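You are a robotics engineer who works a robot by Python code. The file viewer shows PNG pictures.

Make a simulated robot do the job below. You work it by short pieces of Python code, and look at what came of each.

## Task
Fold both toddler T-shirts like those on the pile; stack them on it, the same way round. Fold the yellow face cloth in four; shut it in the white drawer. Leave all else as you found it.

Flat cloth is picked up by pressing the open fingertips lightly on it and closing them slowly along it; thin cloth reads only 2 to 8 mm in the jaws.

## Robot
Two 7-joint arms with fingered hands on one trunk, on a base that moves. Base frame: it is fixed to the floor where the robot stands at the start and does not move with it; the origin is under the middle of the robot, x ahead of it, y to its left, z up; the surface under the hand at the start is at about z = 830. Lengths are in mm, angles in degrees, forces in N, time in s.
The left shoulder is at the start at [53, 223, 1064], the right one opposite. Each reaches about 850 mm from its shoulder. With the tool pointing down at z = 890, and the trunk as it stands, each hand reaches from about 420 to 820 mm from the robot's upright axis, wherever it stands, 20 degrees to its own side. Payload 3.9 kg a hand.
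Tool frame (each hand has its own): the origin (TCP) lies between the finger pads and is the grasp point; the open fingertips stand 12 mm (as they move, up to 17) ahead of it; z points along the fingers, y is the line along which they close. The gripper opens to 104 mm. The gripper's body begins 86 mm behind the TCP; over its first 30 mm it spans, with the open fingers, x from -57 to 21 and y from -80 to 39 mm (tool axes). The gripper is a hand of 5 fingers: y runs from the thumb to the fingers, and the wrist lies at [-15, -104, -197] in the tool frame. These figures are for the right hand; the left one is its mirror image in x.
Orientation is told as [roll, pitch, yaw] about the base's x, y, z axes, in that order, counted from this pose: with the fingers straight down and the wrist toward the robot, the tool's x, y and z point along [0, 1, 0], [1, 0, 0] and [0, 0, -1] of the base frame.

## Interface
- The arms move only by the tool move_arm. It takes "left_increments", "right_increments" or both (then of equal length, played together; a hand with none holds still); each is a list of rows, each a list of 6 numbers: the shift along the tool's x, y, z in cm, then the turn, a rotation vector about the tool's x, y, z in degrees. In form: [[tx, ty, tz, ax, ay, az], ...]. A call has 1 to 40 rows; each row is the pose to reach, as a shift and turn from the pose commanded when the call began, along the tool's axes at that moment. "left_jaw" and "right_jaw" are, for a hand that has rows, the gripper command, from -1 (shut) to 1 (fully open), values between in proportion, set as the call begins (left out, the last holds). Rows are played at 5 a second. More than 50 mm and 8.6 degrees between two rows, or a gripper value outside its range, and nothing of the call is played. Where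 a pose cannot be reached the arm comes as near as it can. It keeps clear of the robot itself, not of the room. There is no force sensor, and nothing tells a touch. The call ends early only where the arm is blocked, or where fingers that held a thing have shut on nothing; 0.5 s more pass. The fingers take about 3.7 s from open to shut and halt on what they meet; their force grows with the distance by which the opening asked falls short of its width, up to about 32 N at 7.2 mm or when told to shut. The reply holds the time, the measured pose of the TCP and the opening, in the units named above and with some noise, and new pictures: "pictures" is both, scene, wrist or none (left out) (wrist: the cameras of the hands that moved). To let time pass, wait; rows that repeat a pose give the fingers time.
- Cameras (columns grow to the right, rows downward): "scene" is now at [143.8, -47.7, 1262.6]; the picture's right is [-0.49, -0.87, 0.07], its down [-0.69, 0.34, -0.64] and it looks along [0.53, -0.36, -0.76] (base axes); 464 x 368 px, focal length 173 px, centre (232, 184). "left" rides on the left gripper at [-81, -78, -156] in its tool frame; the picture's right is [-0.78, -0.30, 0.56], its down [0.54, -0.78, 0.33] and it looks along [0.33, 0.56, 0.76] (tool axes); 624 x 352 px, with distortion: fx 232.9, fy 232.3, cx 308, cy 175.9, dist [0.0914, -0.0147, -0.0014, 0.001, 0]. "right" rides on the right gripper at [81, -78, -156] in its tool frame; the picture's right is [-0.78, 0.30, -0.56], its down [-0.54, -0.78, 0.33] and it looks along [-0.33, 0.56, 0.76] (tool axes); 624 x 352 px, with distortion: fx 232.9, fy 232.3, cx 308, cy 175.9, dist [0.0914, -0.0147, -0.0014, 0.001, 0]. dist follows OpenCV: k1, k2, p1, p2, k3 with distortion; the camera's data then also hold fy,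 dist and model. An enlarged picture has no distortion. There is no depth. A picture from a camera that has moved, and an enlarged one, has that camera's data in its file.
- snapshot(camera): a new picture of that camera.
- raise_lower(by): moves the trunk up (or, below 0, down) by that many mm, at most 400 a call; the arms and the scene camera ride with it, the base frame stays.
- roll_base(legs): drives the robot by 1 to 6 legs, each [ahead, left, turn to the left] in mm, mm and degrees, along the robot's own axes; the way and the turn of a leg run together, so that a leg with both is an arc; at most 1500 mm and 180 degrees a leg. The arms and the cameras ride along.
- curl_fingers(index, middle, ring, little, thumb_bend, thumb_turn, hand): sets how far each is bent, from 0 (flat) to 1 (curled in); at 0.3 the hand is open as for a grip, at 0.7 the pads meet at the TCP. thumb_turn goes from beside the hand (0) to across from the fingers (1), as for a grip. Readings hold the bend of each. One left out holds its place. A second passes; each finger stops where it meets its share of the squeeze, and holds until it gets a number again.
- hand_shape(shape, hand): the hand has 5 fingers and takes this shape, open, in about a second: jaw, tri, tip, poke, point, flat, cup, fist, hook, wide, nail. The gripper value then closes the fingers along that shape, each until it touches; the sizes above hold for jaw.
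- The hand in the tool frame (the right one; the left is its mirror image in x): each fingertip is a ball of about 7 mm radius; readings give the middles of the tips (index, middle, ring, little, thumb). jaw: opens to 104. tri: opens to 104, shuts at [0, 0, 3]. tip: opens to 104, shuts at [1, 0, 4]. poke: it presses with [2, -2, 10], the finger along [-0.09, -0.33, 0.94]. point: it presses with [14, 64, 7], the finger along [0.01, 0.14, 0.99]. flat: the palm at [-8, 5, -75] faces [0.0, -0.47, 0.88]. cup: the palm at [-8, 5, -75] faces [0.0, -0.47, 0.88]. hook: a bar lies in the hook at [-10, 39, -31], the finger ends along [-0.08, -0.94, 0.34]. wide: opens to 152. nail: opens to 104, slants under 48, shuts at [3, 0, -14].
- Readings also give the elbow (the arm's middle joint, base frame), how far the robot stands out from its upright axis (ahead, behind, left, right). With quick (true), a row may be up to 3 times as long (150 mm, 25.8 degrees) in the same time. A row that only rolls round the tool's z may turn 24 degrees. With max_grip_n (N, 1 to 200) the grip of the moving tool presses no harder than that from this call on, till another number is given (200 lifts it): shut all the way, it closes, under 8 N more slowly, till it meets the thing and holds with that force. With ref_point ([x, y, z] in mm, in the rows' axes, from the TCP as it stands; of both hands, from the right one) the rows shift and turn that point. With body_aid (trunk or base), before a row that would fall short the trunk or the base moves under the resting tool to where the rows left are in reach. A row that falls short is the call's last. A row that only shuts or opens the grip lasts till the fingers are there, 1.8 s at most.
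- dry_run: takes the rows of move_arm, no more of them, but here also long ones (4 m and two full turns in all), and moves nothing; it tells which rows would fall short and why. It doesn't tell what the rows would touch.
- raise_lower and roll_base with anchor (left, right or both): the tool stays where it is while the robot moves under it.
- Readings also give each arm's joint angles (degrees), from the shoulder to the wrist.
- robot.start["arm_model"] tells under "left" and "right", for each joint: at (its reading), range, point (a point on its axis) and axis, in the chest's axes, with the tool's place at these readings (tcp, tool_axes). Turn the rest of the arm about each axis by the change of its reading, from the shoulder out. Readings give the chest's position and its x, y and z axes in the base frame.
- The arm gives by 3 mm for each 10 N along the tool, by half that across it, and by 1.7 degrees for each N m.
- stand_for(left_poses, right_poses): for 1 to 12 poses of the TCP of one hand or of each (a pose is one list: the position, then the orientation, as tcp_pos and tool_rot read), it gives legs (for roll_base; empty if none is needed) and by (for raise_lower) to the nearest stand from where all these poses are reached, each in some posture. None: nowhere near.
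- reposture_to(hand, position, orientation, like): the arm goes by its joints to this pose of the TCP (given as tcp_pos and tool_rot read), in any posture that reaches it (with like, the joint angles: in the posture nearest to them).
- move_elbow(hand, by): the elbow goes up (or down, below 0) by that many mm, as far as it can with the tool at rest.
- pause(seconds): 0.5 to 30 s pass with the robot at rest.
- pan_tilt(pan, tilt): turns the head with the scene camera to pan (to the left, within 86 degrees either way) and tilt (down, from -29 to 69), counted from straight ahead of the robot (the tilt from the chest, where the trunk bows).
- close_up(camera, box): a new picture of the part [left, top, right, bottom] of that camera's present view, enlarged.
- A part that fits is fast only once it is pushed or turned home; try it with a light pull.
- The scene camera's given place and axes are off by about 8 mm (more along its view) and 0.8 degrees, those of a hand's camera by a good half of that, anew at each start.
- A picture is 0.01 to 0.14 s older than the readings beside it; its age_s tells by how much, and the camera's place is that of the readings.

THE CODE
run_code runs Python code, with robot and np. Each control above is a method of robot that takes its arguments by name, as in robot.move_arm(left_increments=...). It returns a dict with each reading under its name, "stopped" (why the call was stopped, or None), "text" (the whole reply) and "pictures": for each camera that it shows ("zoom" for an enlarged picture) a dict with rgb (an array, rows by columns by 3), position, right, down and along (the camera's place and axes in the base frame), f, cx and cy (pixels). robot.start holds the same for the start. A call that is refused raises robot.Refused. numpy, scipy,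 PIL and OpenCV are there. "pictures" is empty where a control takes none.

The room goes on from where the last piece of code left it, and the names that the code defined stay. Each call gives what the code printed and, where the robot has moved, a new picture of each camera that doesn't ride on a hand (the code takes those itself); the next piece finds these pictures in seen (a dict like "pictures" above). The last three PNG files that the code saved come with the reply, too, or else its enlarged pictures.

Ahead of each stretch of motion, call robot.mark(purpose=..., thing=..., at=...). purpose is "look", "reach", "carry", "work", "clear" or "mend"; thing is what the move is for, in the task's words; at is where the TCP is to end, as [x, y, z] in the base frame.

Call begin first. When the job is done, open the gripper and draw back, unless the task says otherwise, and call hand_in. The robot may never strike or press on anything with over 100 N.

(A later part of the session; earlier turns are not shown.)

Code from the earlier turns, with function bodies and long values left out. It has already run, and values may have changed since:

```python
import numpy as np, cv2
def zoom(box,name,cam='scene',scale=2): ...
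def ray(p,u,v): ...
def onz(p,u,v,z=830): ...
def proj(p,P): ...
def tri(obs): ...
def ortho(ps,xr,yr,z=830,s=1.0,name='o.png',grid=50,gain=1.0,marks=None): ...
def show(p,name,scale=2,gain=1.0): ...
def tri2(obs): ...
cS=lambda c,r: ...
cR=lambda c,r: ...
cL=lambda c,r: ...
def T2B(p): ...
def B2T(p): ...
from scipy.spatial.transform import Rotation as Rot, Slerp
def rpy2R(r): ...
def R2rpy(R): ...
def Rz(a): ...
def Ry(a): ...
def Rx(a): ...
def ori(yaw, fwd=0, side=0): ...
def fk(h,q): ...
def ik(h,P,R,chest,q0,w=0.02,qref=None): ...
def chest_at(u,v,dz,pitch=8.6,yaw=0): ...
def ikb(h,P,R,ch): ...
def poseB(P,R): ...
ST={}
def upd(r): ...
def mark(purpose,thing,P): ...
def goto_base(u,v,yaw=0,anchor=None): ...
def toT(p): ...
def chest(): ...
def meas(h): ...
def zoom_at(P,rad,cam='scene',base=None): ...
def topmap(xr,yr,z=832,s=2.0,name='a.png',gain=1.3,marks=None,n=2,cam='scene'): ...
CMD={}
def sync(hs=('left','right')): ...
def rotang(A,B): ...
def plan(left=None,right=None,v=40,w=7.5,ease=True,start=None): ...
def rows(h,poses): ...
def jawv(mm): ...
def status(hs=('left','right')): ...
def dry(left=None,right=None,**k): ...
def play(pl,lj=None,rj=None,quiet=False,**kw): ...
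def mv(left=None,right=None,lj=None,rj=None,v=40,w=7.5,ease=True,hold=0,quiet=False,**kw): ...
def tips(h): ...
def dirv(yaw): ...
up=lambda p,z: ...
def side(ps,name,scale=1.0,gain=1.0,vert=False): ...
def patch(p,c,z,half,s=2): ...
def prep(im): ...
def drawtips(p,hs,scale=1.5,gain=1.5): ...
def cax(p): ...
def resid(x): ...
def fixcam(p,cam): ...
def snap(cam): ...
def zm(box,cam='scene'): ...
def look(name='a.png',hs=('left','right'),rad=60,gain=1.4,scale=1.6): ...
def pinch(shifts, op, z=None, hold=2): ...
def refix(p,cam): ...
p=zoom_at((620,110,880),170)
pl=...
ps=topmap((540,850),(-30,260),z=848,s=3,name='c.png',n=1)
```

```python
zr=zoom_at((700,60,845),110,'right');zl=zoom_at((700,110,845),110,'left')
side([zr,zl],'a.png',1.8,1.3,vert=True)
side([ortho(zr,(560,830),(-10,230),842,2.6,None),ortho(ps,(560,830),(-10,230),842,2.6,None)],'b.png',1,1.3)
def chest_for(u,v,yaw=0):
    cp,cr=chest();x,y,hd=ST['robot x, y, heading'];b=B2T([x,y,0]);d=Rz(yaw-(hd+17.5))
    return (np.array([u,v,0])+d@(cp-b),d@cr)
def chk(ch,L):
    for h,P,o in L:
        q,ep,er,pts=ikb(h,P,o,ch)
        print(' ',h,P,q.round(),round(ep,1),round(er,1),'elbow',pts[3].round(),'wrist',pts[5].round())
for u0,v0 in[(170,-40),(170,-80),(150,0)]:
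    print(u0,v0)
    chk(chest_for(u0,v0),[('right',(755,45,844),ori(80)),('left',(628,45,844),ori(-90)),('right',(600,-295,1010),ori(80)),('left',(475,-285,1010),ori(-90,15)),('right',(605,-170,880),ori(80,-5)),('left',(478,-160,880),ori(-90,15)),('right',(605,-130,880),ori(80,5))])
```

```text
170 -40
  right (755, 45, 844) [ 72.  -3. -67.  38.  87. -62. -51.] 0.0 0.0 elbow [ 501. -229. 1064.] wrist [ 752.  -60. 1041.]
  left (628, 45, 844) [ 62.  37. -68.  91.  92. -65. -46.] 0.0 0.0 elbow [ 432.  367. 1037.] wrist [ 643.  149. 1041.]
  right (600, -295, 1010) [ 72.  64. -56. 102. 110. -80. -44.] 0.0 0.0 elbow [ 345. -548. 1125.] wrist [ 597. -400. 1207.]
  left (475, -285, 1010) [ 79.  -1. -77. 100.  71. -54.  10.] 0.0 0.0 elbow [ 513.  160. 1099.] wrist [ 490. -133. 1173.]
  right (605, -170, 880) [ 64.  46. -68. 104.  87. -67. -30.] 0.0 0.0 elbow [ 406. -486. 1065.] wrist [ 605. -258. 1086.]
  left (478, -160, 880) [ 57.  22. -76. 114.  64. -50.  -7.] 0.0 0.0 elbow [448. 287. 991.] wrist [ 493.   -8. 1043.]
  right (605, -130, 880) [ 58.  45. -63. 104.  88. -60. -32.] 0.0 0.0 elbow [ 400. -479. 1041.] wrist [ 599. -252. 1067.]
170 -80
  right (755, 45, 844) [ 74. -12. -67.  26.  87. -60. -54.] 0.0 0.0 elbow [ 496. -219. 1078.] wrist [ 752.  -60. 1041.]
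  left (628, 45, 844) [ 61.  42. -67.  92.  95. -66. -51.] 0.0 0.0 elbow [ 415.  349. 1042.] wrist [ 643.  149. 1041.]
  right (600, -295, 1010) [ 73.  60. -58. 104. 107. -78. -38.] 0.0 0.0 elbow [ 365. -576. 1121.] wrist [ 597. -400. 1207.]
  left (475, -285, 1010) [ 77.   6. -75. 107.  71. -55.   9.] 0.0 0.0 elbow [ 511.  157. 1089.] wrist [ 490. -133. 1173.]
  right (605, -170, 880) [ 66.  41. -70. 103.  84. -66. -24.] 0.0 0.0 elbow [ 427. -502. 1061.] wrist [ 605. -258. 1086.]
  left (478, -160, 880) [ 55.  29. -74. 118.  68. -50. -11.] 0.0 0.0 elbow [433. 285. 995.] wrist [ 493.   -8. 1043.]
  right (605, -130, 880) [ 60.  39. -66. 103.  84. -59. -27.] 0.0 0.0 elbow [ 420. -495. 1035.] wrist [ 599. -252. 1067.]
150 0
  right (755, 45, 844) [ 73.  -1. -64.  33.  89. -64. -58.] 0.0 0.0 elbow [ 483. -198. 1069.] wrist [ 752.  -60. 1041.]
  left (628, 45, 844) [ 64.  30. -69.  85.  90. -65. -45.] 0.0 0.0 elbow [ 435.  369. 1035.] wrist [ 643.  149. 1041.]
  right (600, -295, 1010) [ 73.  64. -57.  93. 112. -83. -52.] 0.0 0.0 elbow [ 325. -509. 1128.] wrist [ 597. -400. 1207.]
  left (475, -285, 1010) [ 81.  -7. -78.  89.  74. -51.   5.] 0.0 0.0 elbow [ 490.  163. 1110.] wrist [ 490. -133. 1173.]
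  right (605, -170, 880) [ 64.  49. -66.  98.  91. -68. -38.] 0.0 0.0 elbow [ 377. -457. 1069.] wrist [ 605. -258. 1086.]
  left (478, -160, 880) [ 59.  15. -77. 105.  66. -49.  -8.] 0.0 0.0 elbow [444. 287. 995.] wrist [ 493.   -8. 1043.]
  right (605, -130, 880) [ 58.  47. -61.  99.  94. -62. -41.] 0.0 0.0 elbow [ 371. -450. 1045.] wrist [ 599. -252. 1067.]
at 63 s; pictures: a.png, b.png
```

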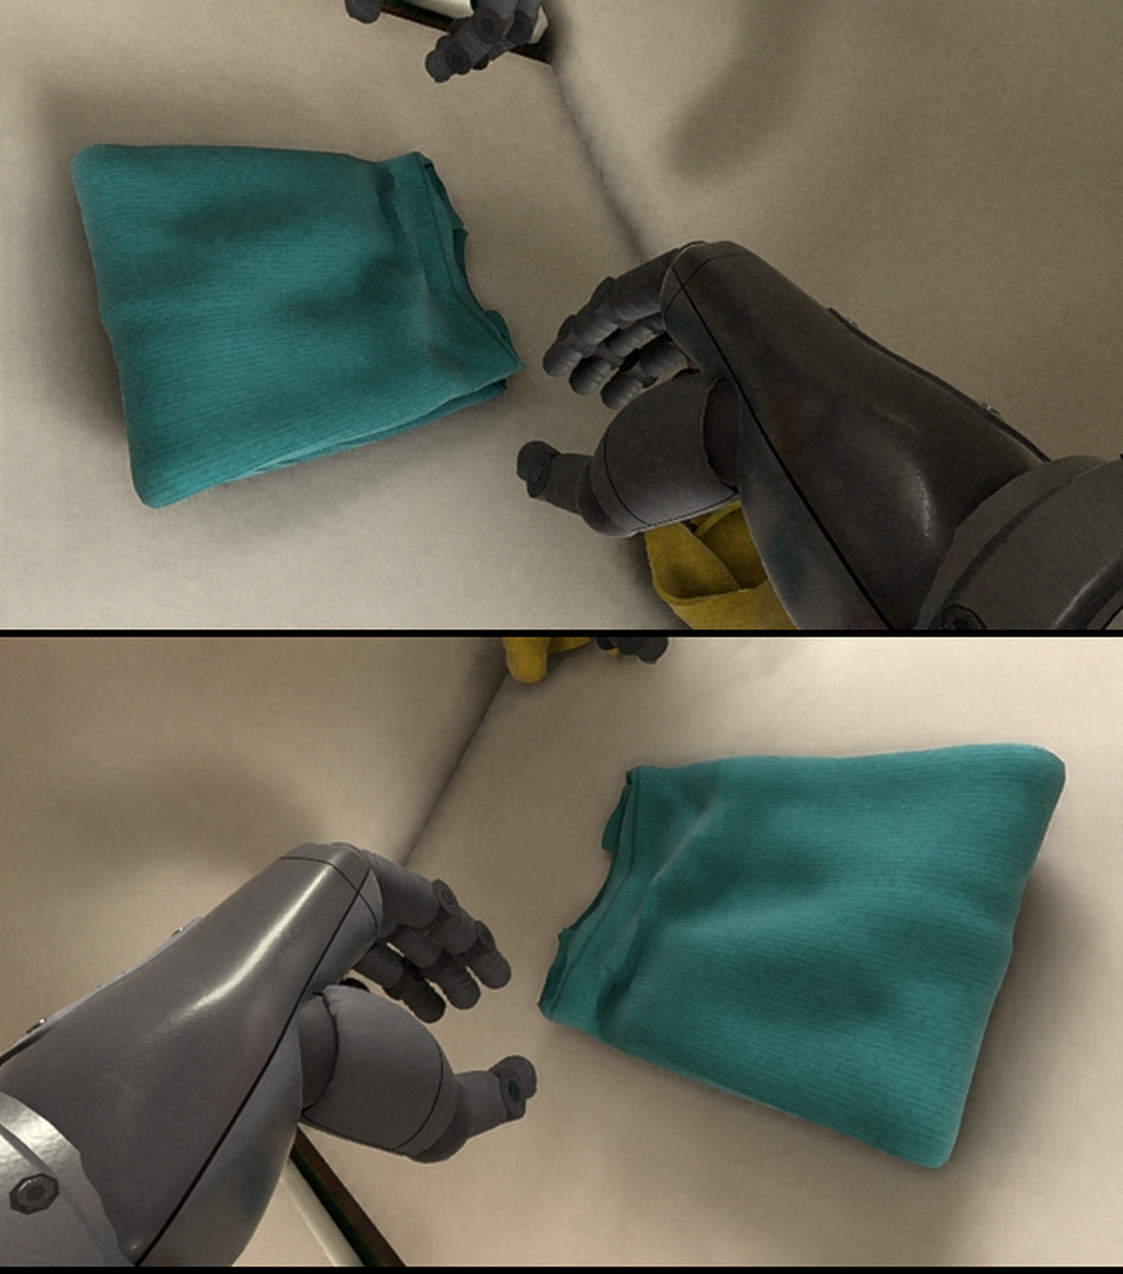

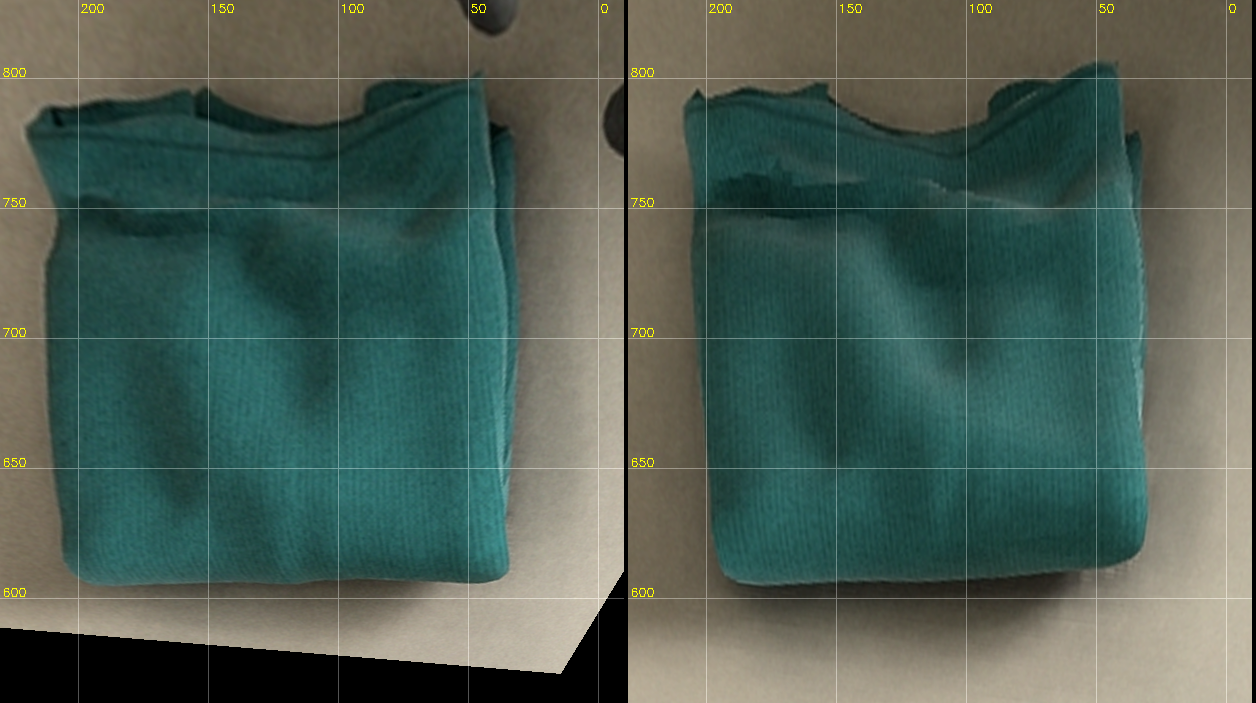

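```python
mark('reach','teal T-shirt',(752,50,885))
r=goto_base(168,-50);sync();status()
OP=42;half=(OP+14)/2
oL=ori(-90,0);oR=ori(82,3)
pL=np.array([632,32+half-10,0]);pR=np.array([750,33,0])+dirv(82)*(half-10)
Lw=[((680,70,930),ori(-70,2)),(up(pL,905),oL),(up(pL,882),oL)]
Rw=[((770,-60,935),ori(65,3)),(up(pR,905)+[0,-10,0],oR),(up(pR,882),oR)]
r=dry(Lw+[(up(pL,845),oL),((620,70,1010),ori(-90,10)),((475,-285,1020),ori(-90,15)),((478,-160,880),ori(-90,10))],Rw+[(up(pR,845),oR),((740,70,1010),ori(82)),((597,-295,1020),ori(80)),((600,-170,880),ori(80,-5))])
```

```text
base [170. -53.   0.] -0.3 None
  left [809.4  51.4 936.2] err [0. 0. 0.] 0.0 open 27.0 q [66, 23, -48, 70, 60, -67, -8] elb [ 471.  283. 1047.]
  right [ 807.1 -152.6  936.9] err [0. 0. 0.] 0.0 open 27.3 q [73, 26, -62, 68, 73, -60, -11] elb [ 476. -403. 1081.]
dry 34 every row is in reach
left fingertips at the last pose, as now bent (base frame): [[395.0, -315.0, 880.0], [411.0, -321.0, 880.0], [427.0, -325.0, 884.0], [442.0, -329.0, 896.0], [414.0, -277.0, 873.0]]
right fingertips at the last pose, as now bent (base frame): [[525.0, -322.0, 874.0], [540.0, -329.0, 874.0], [555.0, -337.0, 878.0], [570.0, -341.0, 890.0], [510.0, -363.0, 879.0]]
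at 65 s; pictures: scene
```

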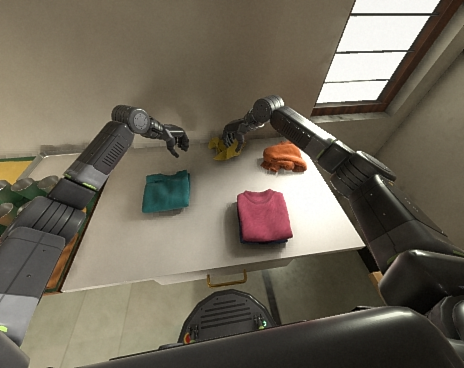

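```python
S2=topmap((380,1000),(-540,300),z=850,s=1.5,name='a.png',n=3,gain=1.1)
OZ_s2=zoom_at((830,-390,860),130);OZ_r2=zoom_at((830,-390,860),130,'right');YZ_s2=zoom_at((920,-140,860),110);YZ_l2=zoom_at((920,-140,860),110,'left')
r=mv(Lw,Rw,lj=OP,rj=OP)
side([ortho(snap('left'),(560,830),(-30,210),840,2.6,None,marks=list(tips('left'))),ortho(snap('right'),(560,830),(-30,210),840,2.6,None,marks=list(tips('right')))],'b.png',1,1.3)
look('c.png',rad=80)
```

```text
t 68.2 rows 9
  left [631.7  49.9 882. ] err [-0.3 -0.1  0. ] 0.0 open 40.2 q [54, 34, -48, 93, 85, -80, -46] elb [ 417.  339. 1006.]
  right [752.9  50.  882.3] err [ 0.4 -0.8  0.3] 0.2 open 39.3 q [75, -2, -69, 40, 92, -62, -51] elb [ 502. -243. 1083.]
at 68 s; pictures: scene, a.png, b.png, c.png
```

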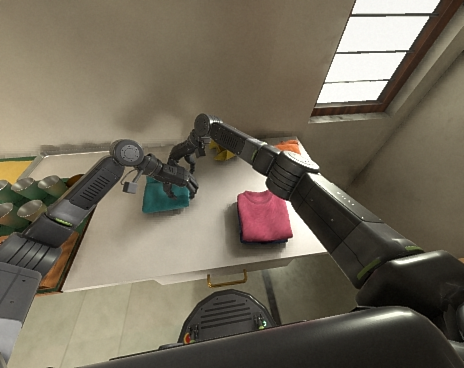

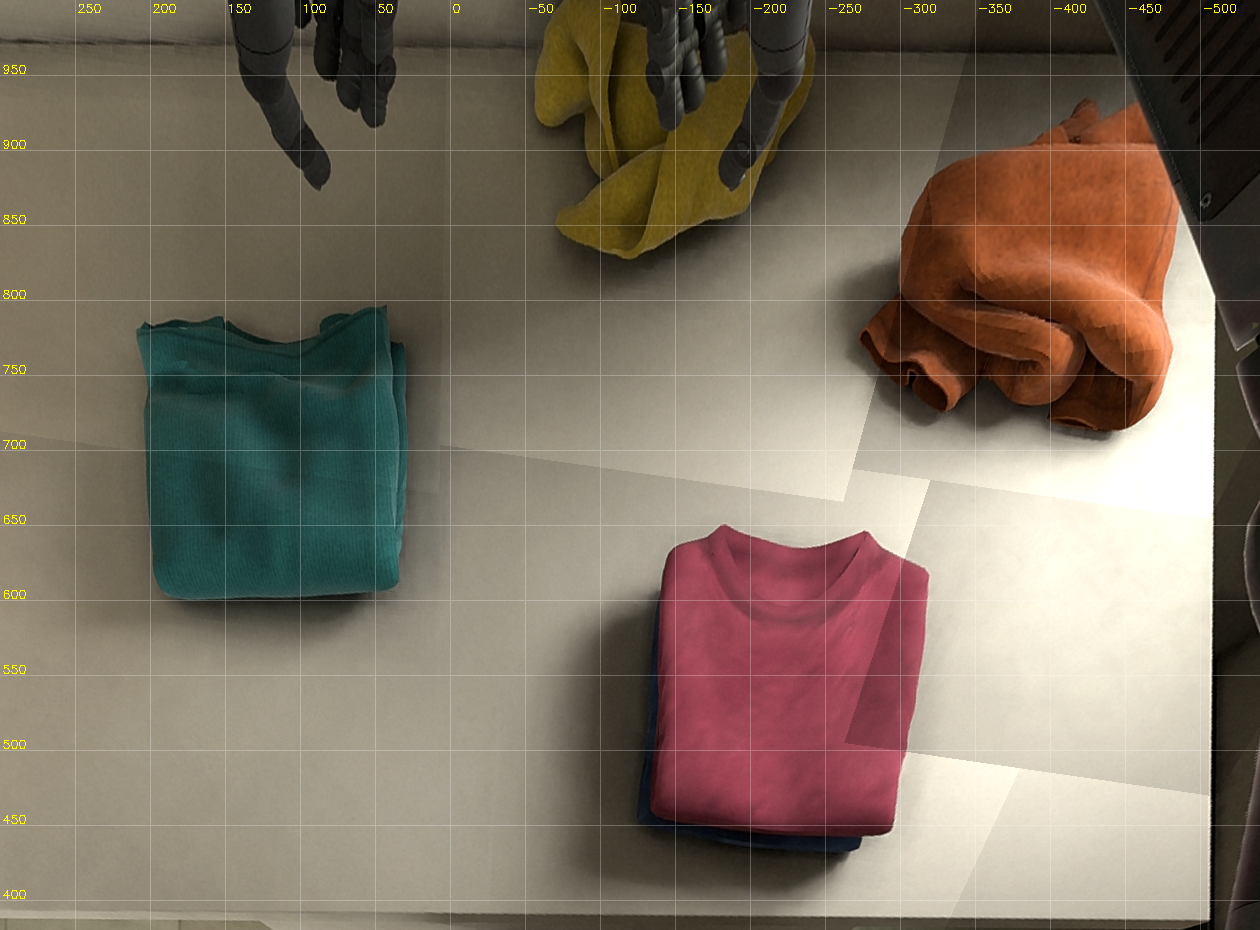

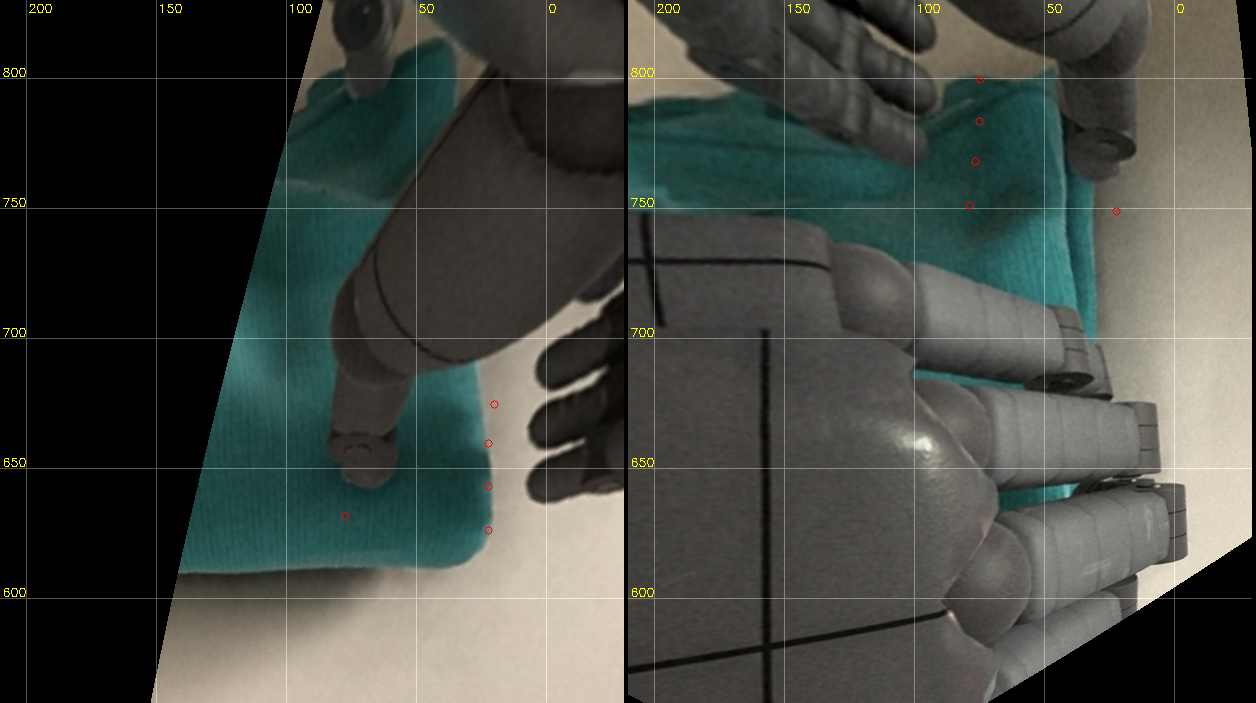

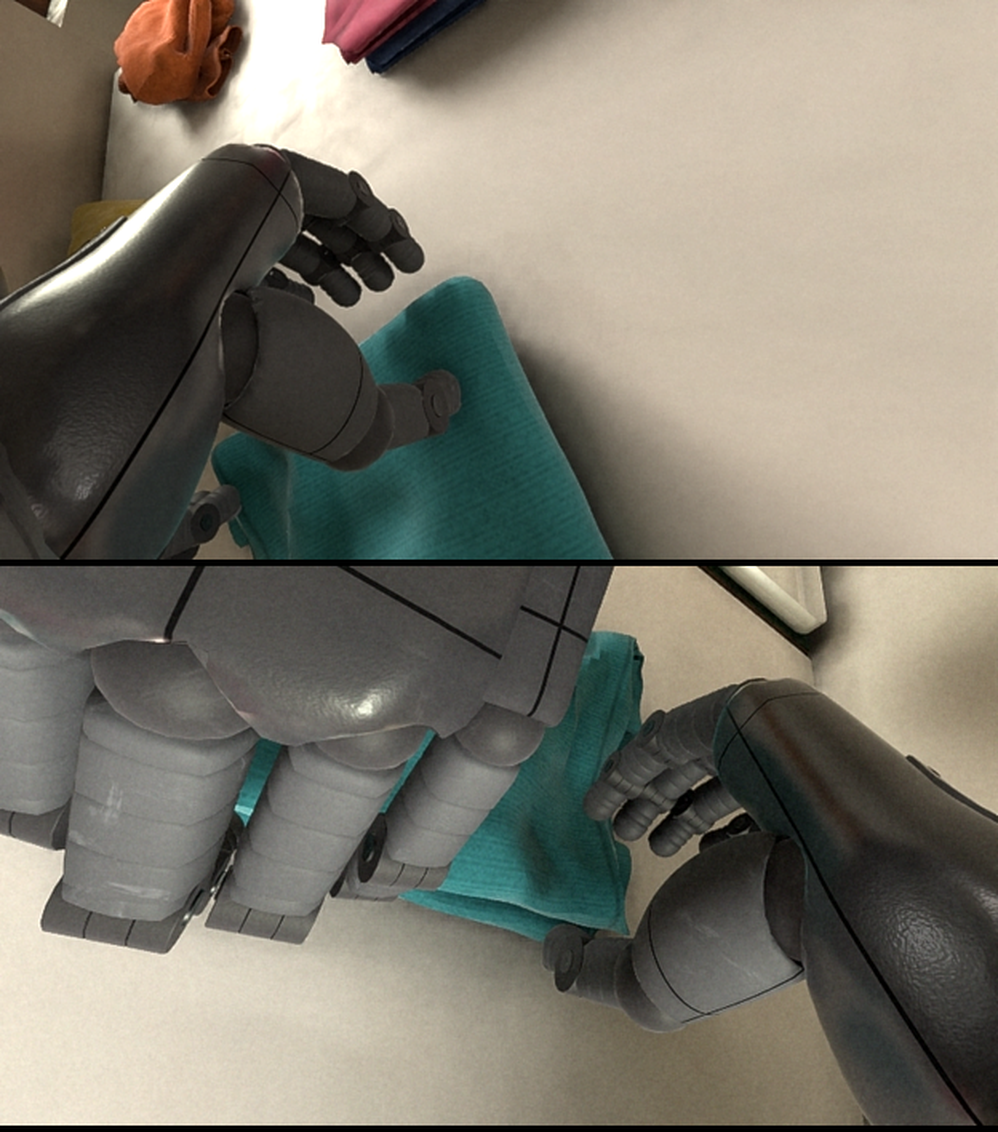

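```python
oL=ori(-90,-2);oR=ori(82,4)
pL=pL+[-2,-1,0];pR=pR+[0,-1,0]
mark('reach','teal T-shirt',up(pR,842))
r=mv([(up(pL,841.5),oL)],[(up(pR,842),oR)],v=12)
look(rad=70)
for h in('left','right'):print(tips(h).round(1))
```

```text
t 69.9 rows 5
  left [631.1  48.3 847.5] err [ 1.1 -0.7  6. ] 0.4 open 42.9 q [52, 32, -51, 90, 81, -79, -47] elb [414. 333. 995.]
  right [752.8  49.8 845.9] err [ 0.3 -0.1  3.9] 0.5 open 40.8 q [75, -3, -78, 35, 104, -56, -57] elb [ 501. -237. 1078.]
[[625.2  20.6 842.8]
 [642.4  20.6 842.6]
 [658.7  20.8 846.8]
 [673.9  17.9 858.8]
 [630.8  77.2 846.8]]
[[750.8  78.6 843.9]
 [767.6  76.2 844.1]
 [782.9  74.4 847.5]
 [799.2  73.7 860.7]
 [749.4  21.6 840. ]]
at 70 s; pictures: scene, a.png
```

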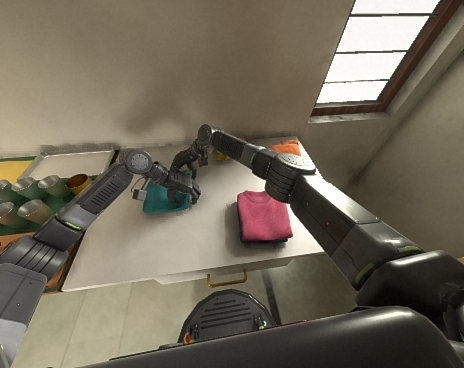

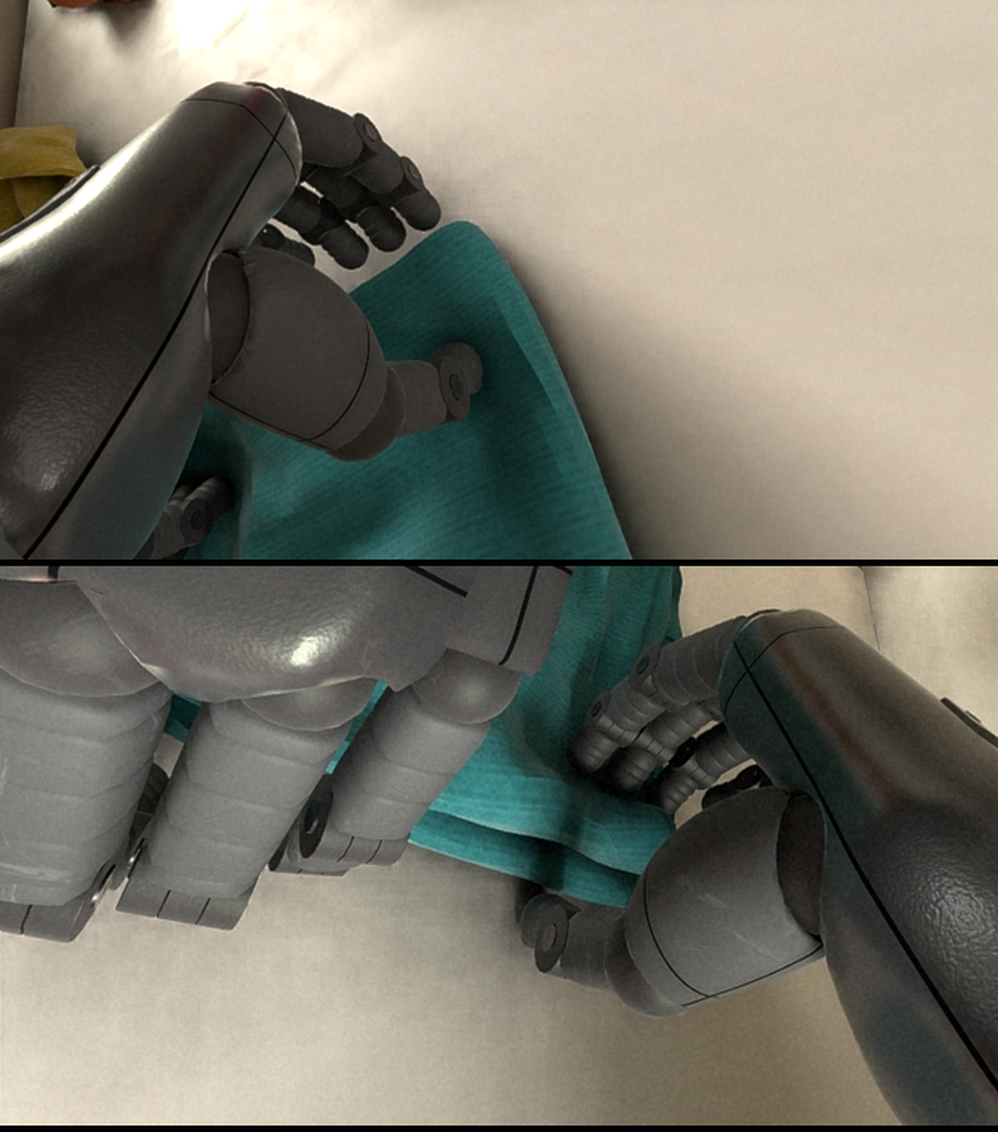

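```python
def pinch2(ends,op,first=None,hold=2):
    # ends: hand -> (P,R) at the end of closing; first: hand -> (P,R) at its start
    n=max(2,int(np.ceil(op/5.6))-1);pl={}
    for h,(P1,R1_) in ends.items():
        P,R=(first or CMD)[h];sl=Slerp([0,1],Rot.from_matrix([R,R1_]))
        pl[h]=[(P+(np.array(P1,float)-P)*f,sl(f**1.5).as_matrix()) for f in [min(1,(i+2)/(n+1)) for i in range(n+hold)]]
    return play(pl,lj=0 if 'left' in ends else None,rj=0 if 'right' in ends else None)
mark('work','teal T-shirt',up(pR+dirv(82)*18,843))
r=pinch2({'left':(up(pL+[0,18,0],843.5),ori(-90,-13)),'right':(up(pR+dirv(82)*18,842.5),ori(82,11))},OP,first={'left':(up(pL,843),ori(-90,-6)),'right':(up(pR,842.5),ori(82,5))})
look(rad=70)
for h in('left','right'):print(tips(h).round(1))
```

```text
t 73.2 rows 9
  left [630.3  65.1 846.7] err [ 0.3 -1.9  3.2] 0.4 open 0.0 q [56, 32, -55, 91, 75, -84, -42] elb [ 427.  328. 1009.]
  right [755.6  67.3 847.2] err [ 0.6 -0.3  4.7] 0.3 open 0.0 q [74, -4, -77, 33, 110, -53, -64] elb [ 498. -236. 1071.]
[[624.5  61.9 842. ]
 [643.4  61.8 842.2]
 [658.2  63.3 845.5]
 [673.4  60.5 858.1]
 [631.   77.4 846.5]]
[[749.7  75.9 843.5]
 [768.1  73.1 844.6]
 [782.3  64.9 846.4]
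 [797.   61.9 859.7]
 [754.5  57.4 840.7]]
at 74 s; pictures: scene, a.png
```

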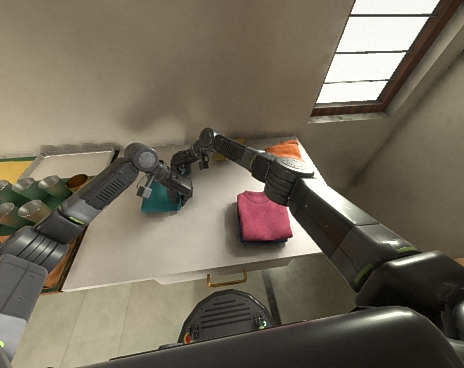

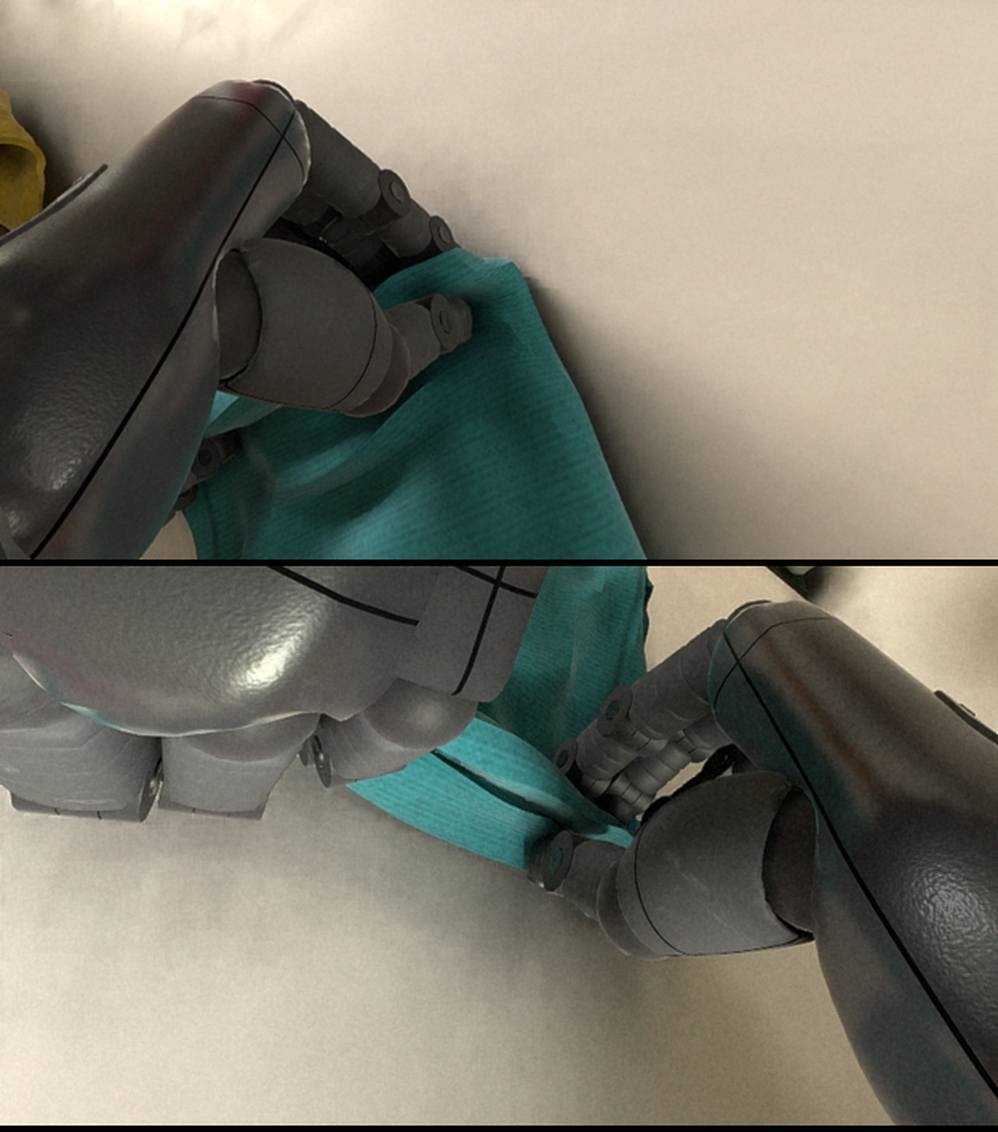

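```python
mark('carry','teal T-shirt',(680,0,1020))
r=mv([((626,75,920),ori(-90,-6)),((610,70,990),ori(-90,2)),((570,10,1022),ori(-92,8))],[((751,77,920),ori(84,6)),((736,70,990),ori(84,0)),((696,4,1022),ori(82,-4))],v=26)
look(rad=130,gain=1.3)
p=zoom_at((640,10,930),150);show(p,'b.png',2.2,1.2)
```

```text
t 76.3 rows 10
  left [ 570.1    9.5 1022.9] err [ 0.1 -0.5  0.9] 0.2 open 0.0 q [62, 34, -42, 108, 95, -85, -28] elb [ 436.  343. 1040.]
  right [ 695.9    3.2 1022.5] err [-0.1 -0.8  0.5] 0.3 open 0.0 q [96, 13, -85, 69, 106, -67, -28] elb [ 511. -328. 1193.]
at 77 s; pictures: scene, a.png, b.png
```

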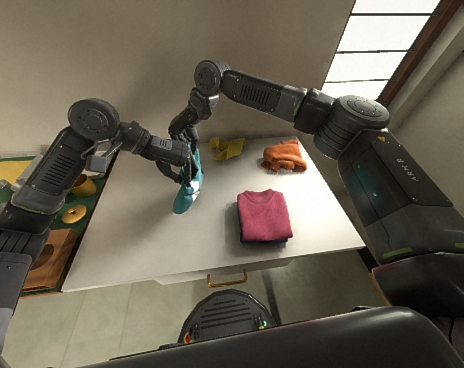

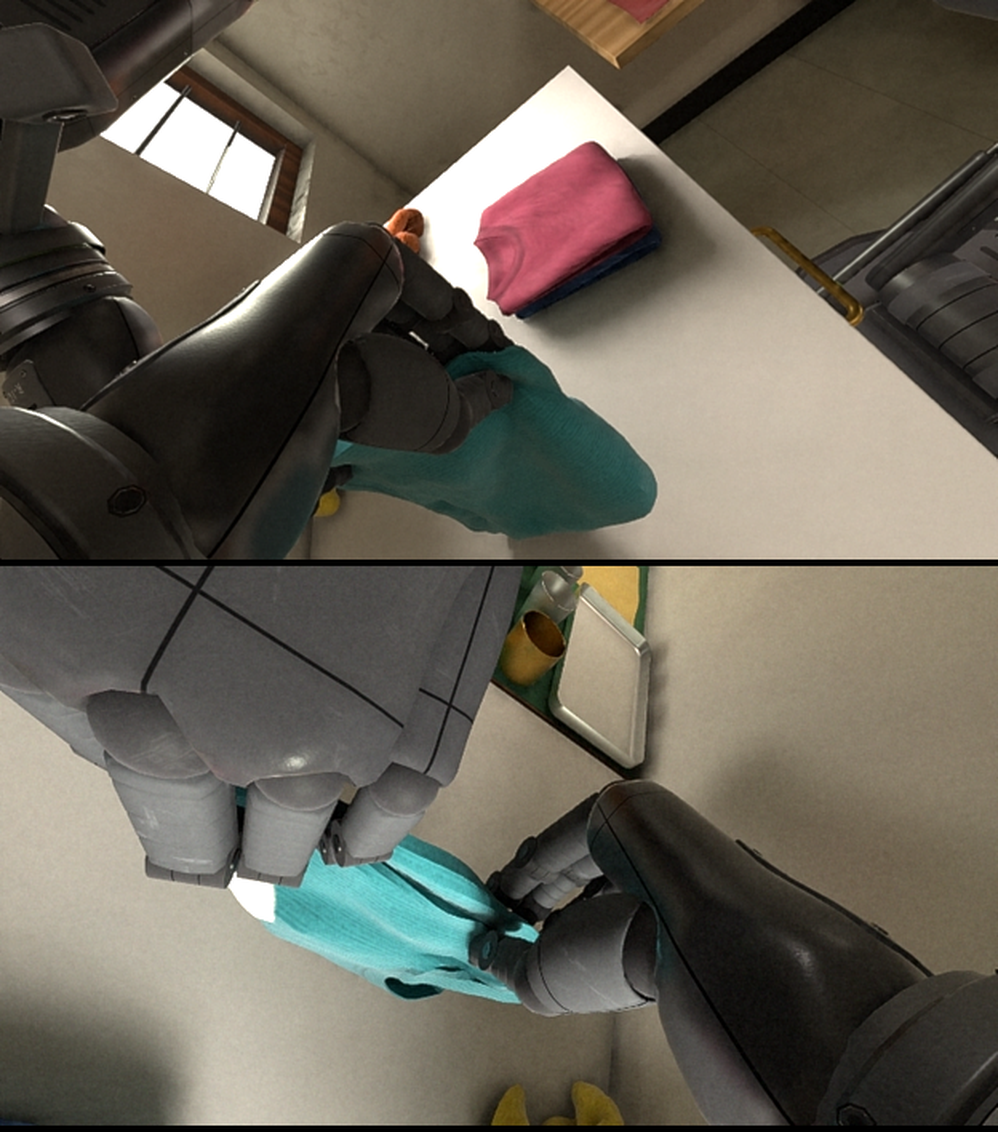

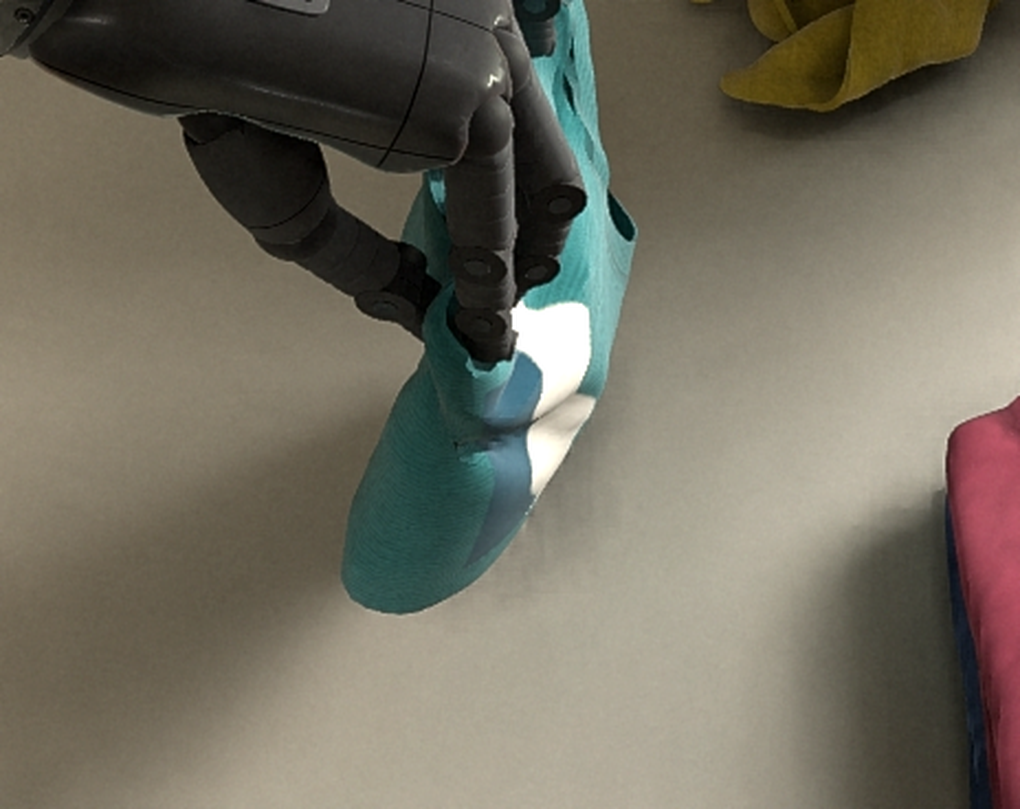

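```python
zl=zoom_at(meas('left')[0],130,'left')
X,e=tri([(p,385/2.2,605/2.2),(zl,652/1.6,495/1.6)]);print(X.round(),e)
mark('carry','teal T-shirt',(590,-318,1010))
r=mv([((510,-150,1035),ori(-94,12)),((470,-290,1028),ori(-95,14)),((464,-308,1010),ori(-95,14))],[((636,-160,1035),ori(81,-6)),((596,-301,1028),ori(80,-6)),((590,-319,1010),ori(80,-6))],v=32)
look(rad=130,gain=1.2)
p=zoom_at((540,-260,920),150);show(p,'b.png',2.2,1.0)
```

```text
[562.  64. 887.] [0.5, 0.5]
t 80.8 rows 12
  left [ 463.9 -308.9 1010.2] err [-0.1 -0.9  0.2] 0.2 open 0.0 q [76, -4, -74, 97, 74, -58, 1] elb [ 502.  129. 1085.]
  right [ 589.4 -318.8 1010.5] err [-0.6  0.2  0.5] 0.1 open 0.0 q [94, 66, -84, 104, 114, -75, -44] elb [ 338. -567. 1179.]
at 82 s; pictures: scene, a.png, b.png
```

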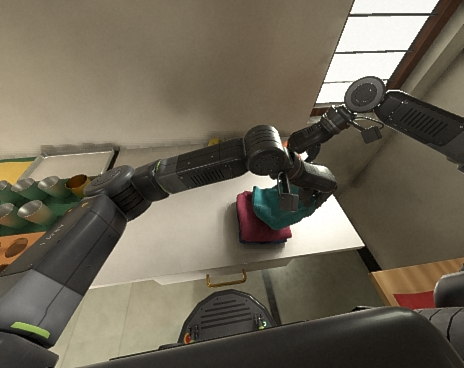

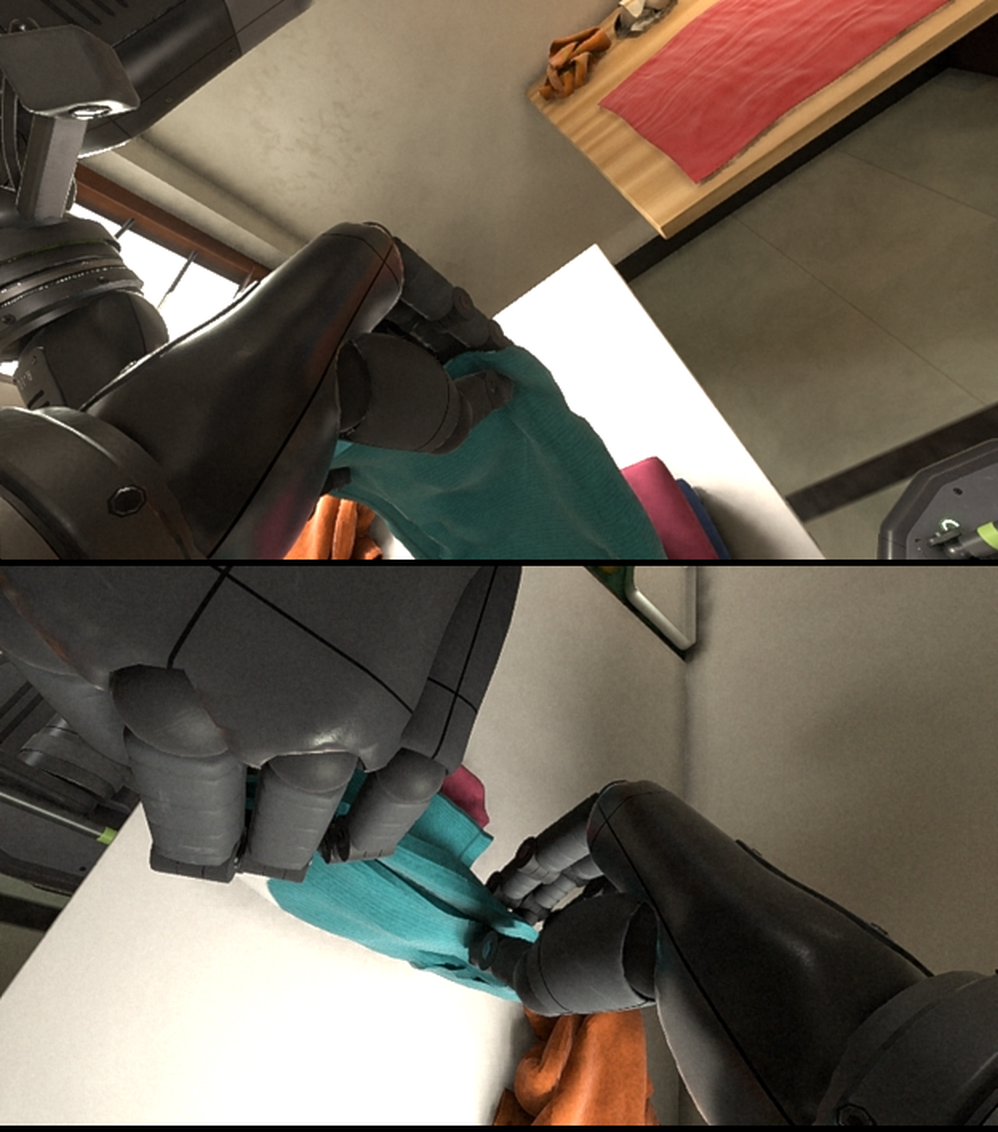

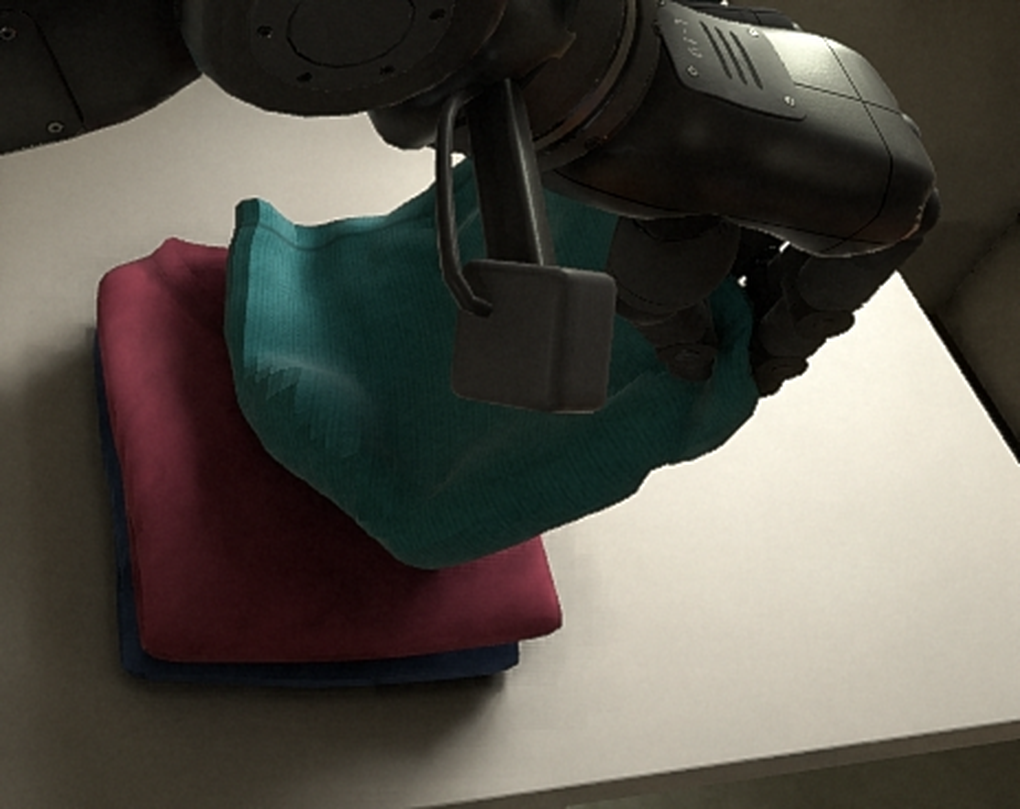

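```python
zr=zoom_at(meas('right')[0],130,'right')
print(tri([(p,240/2.2,205/2.2),(zr,492/1.6,(838-570)/1.6)]))
for z in(860,875,890): print(z,onz(p,430/2.2,568/2.2,z).round(),onz(p,245/2.2,200/2.2,z).round(),onz(p,245/2.2,400/2.2,z).round())
side([snap('left'),snap('right')],'a.png',1.8,1.2,vert=True)
ortho(zoom_at((540,-230,860),140),(400,720),(-380,-80),858,2.5,'b.png',gain=1.3)
```

```text
(array([ 635.35943651, -207.9720194 ,  888.57204725]), [0.4, 0.4])
860 [ 471. -248.  860.] [ 660. -219.  860.] [ 555. -195.  860.]
875 [ 465. -243.  875.] [ 648. -215.  875.] [ 546. -191.  875.]
890 [ 459. -237.  890.] [ 636. -210.  890.] [ 537. -187.  890.]
at 87 s; pictures: a.png, b.png
```

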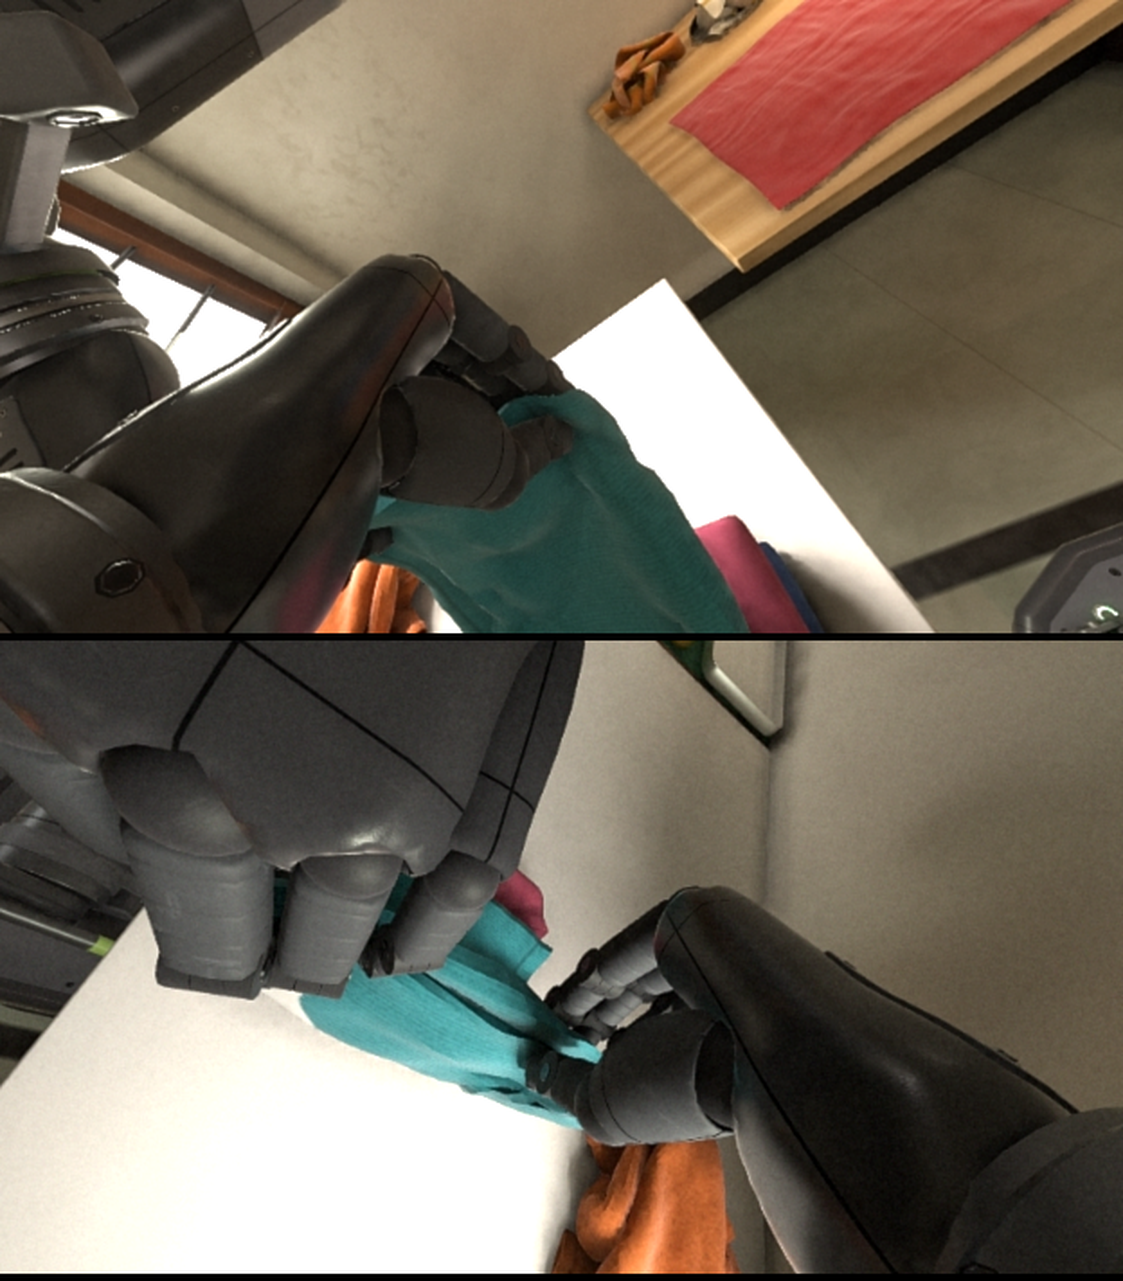

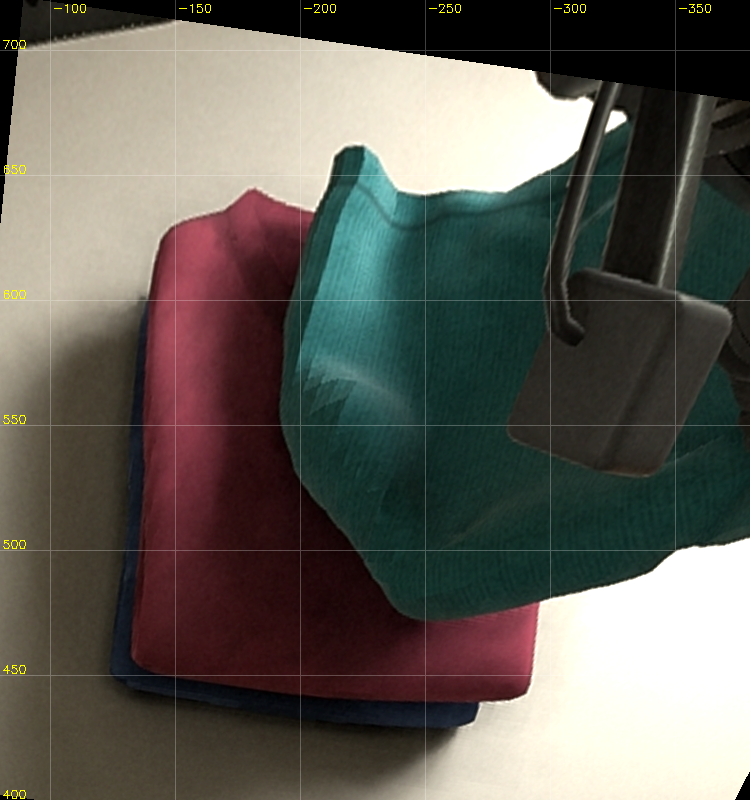

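```python
show(zoom_at((560,-230,880),75),'a.png',2.5,1.8)
show(zoom_at((600,-290,930),60,'right'),'b.png',2,1.1)
show(zoom_at((520,-290,920),70,'left'),'c.png',2,1.8)
```

```text
at 89 s; pictures: a.png, b.png, c.png
```

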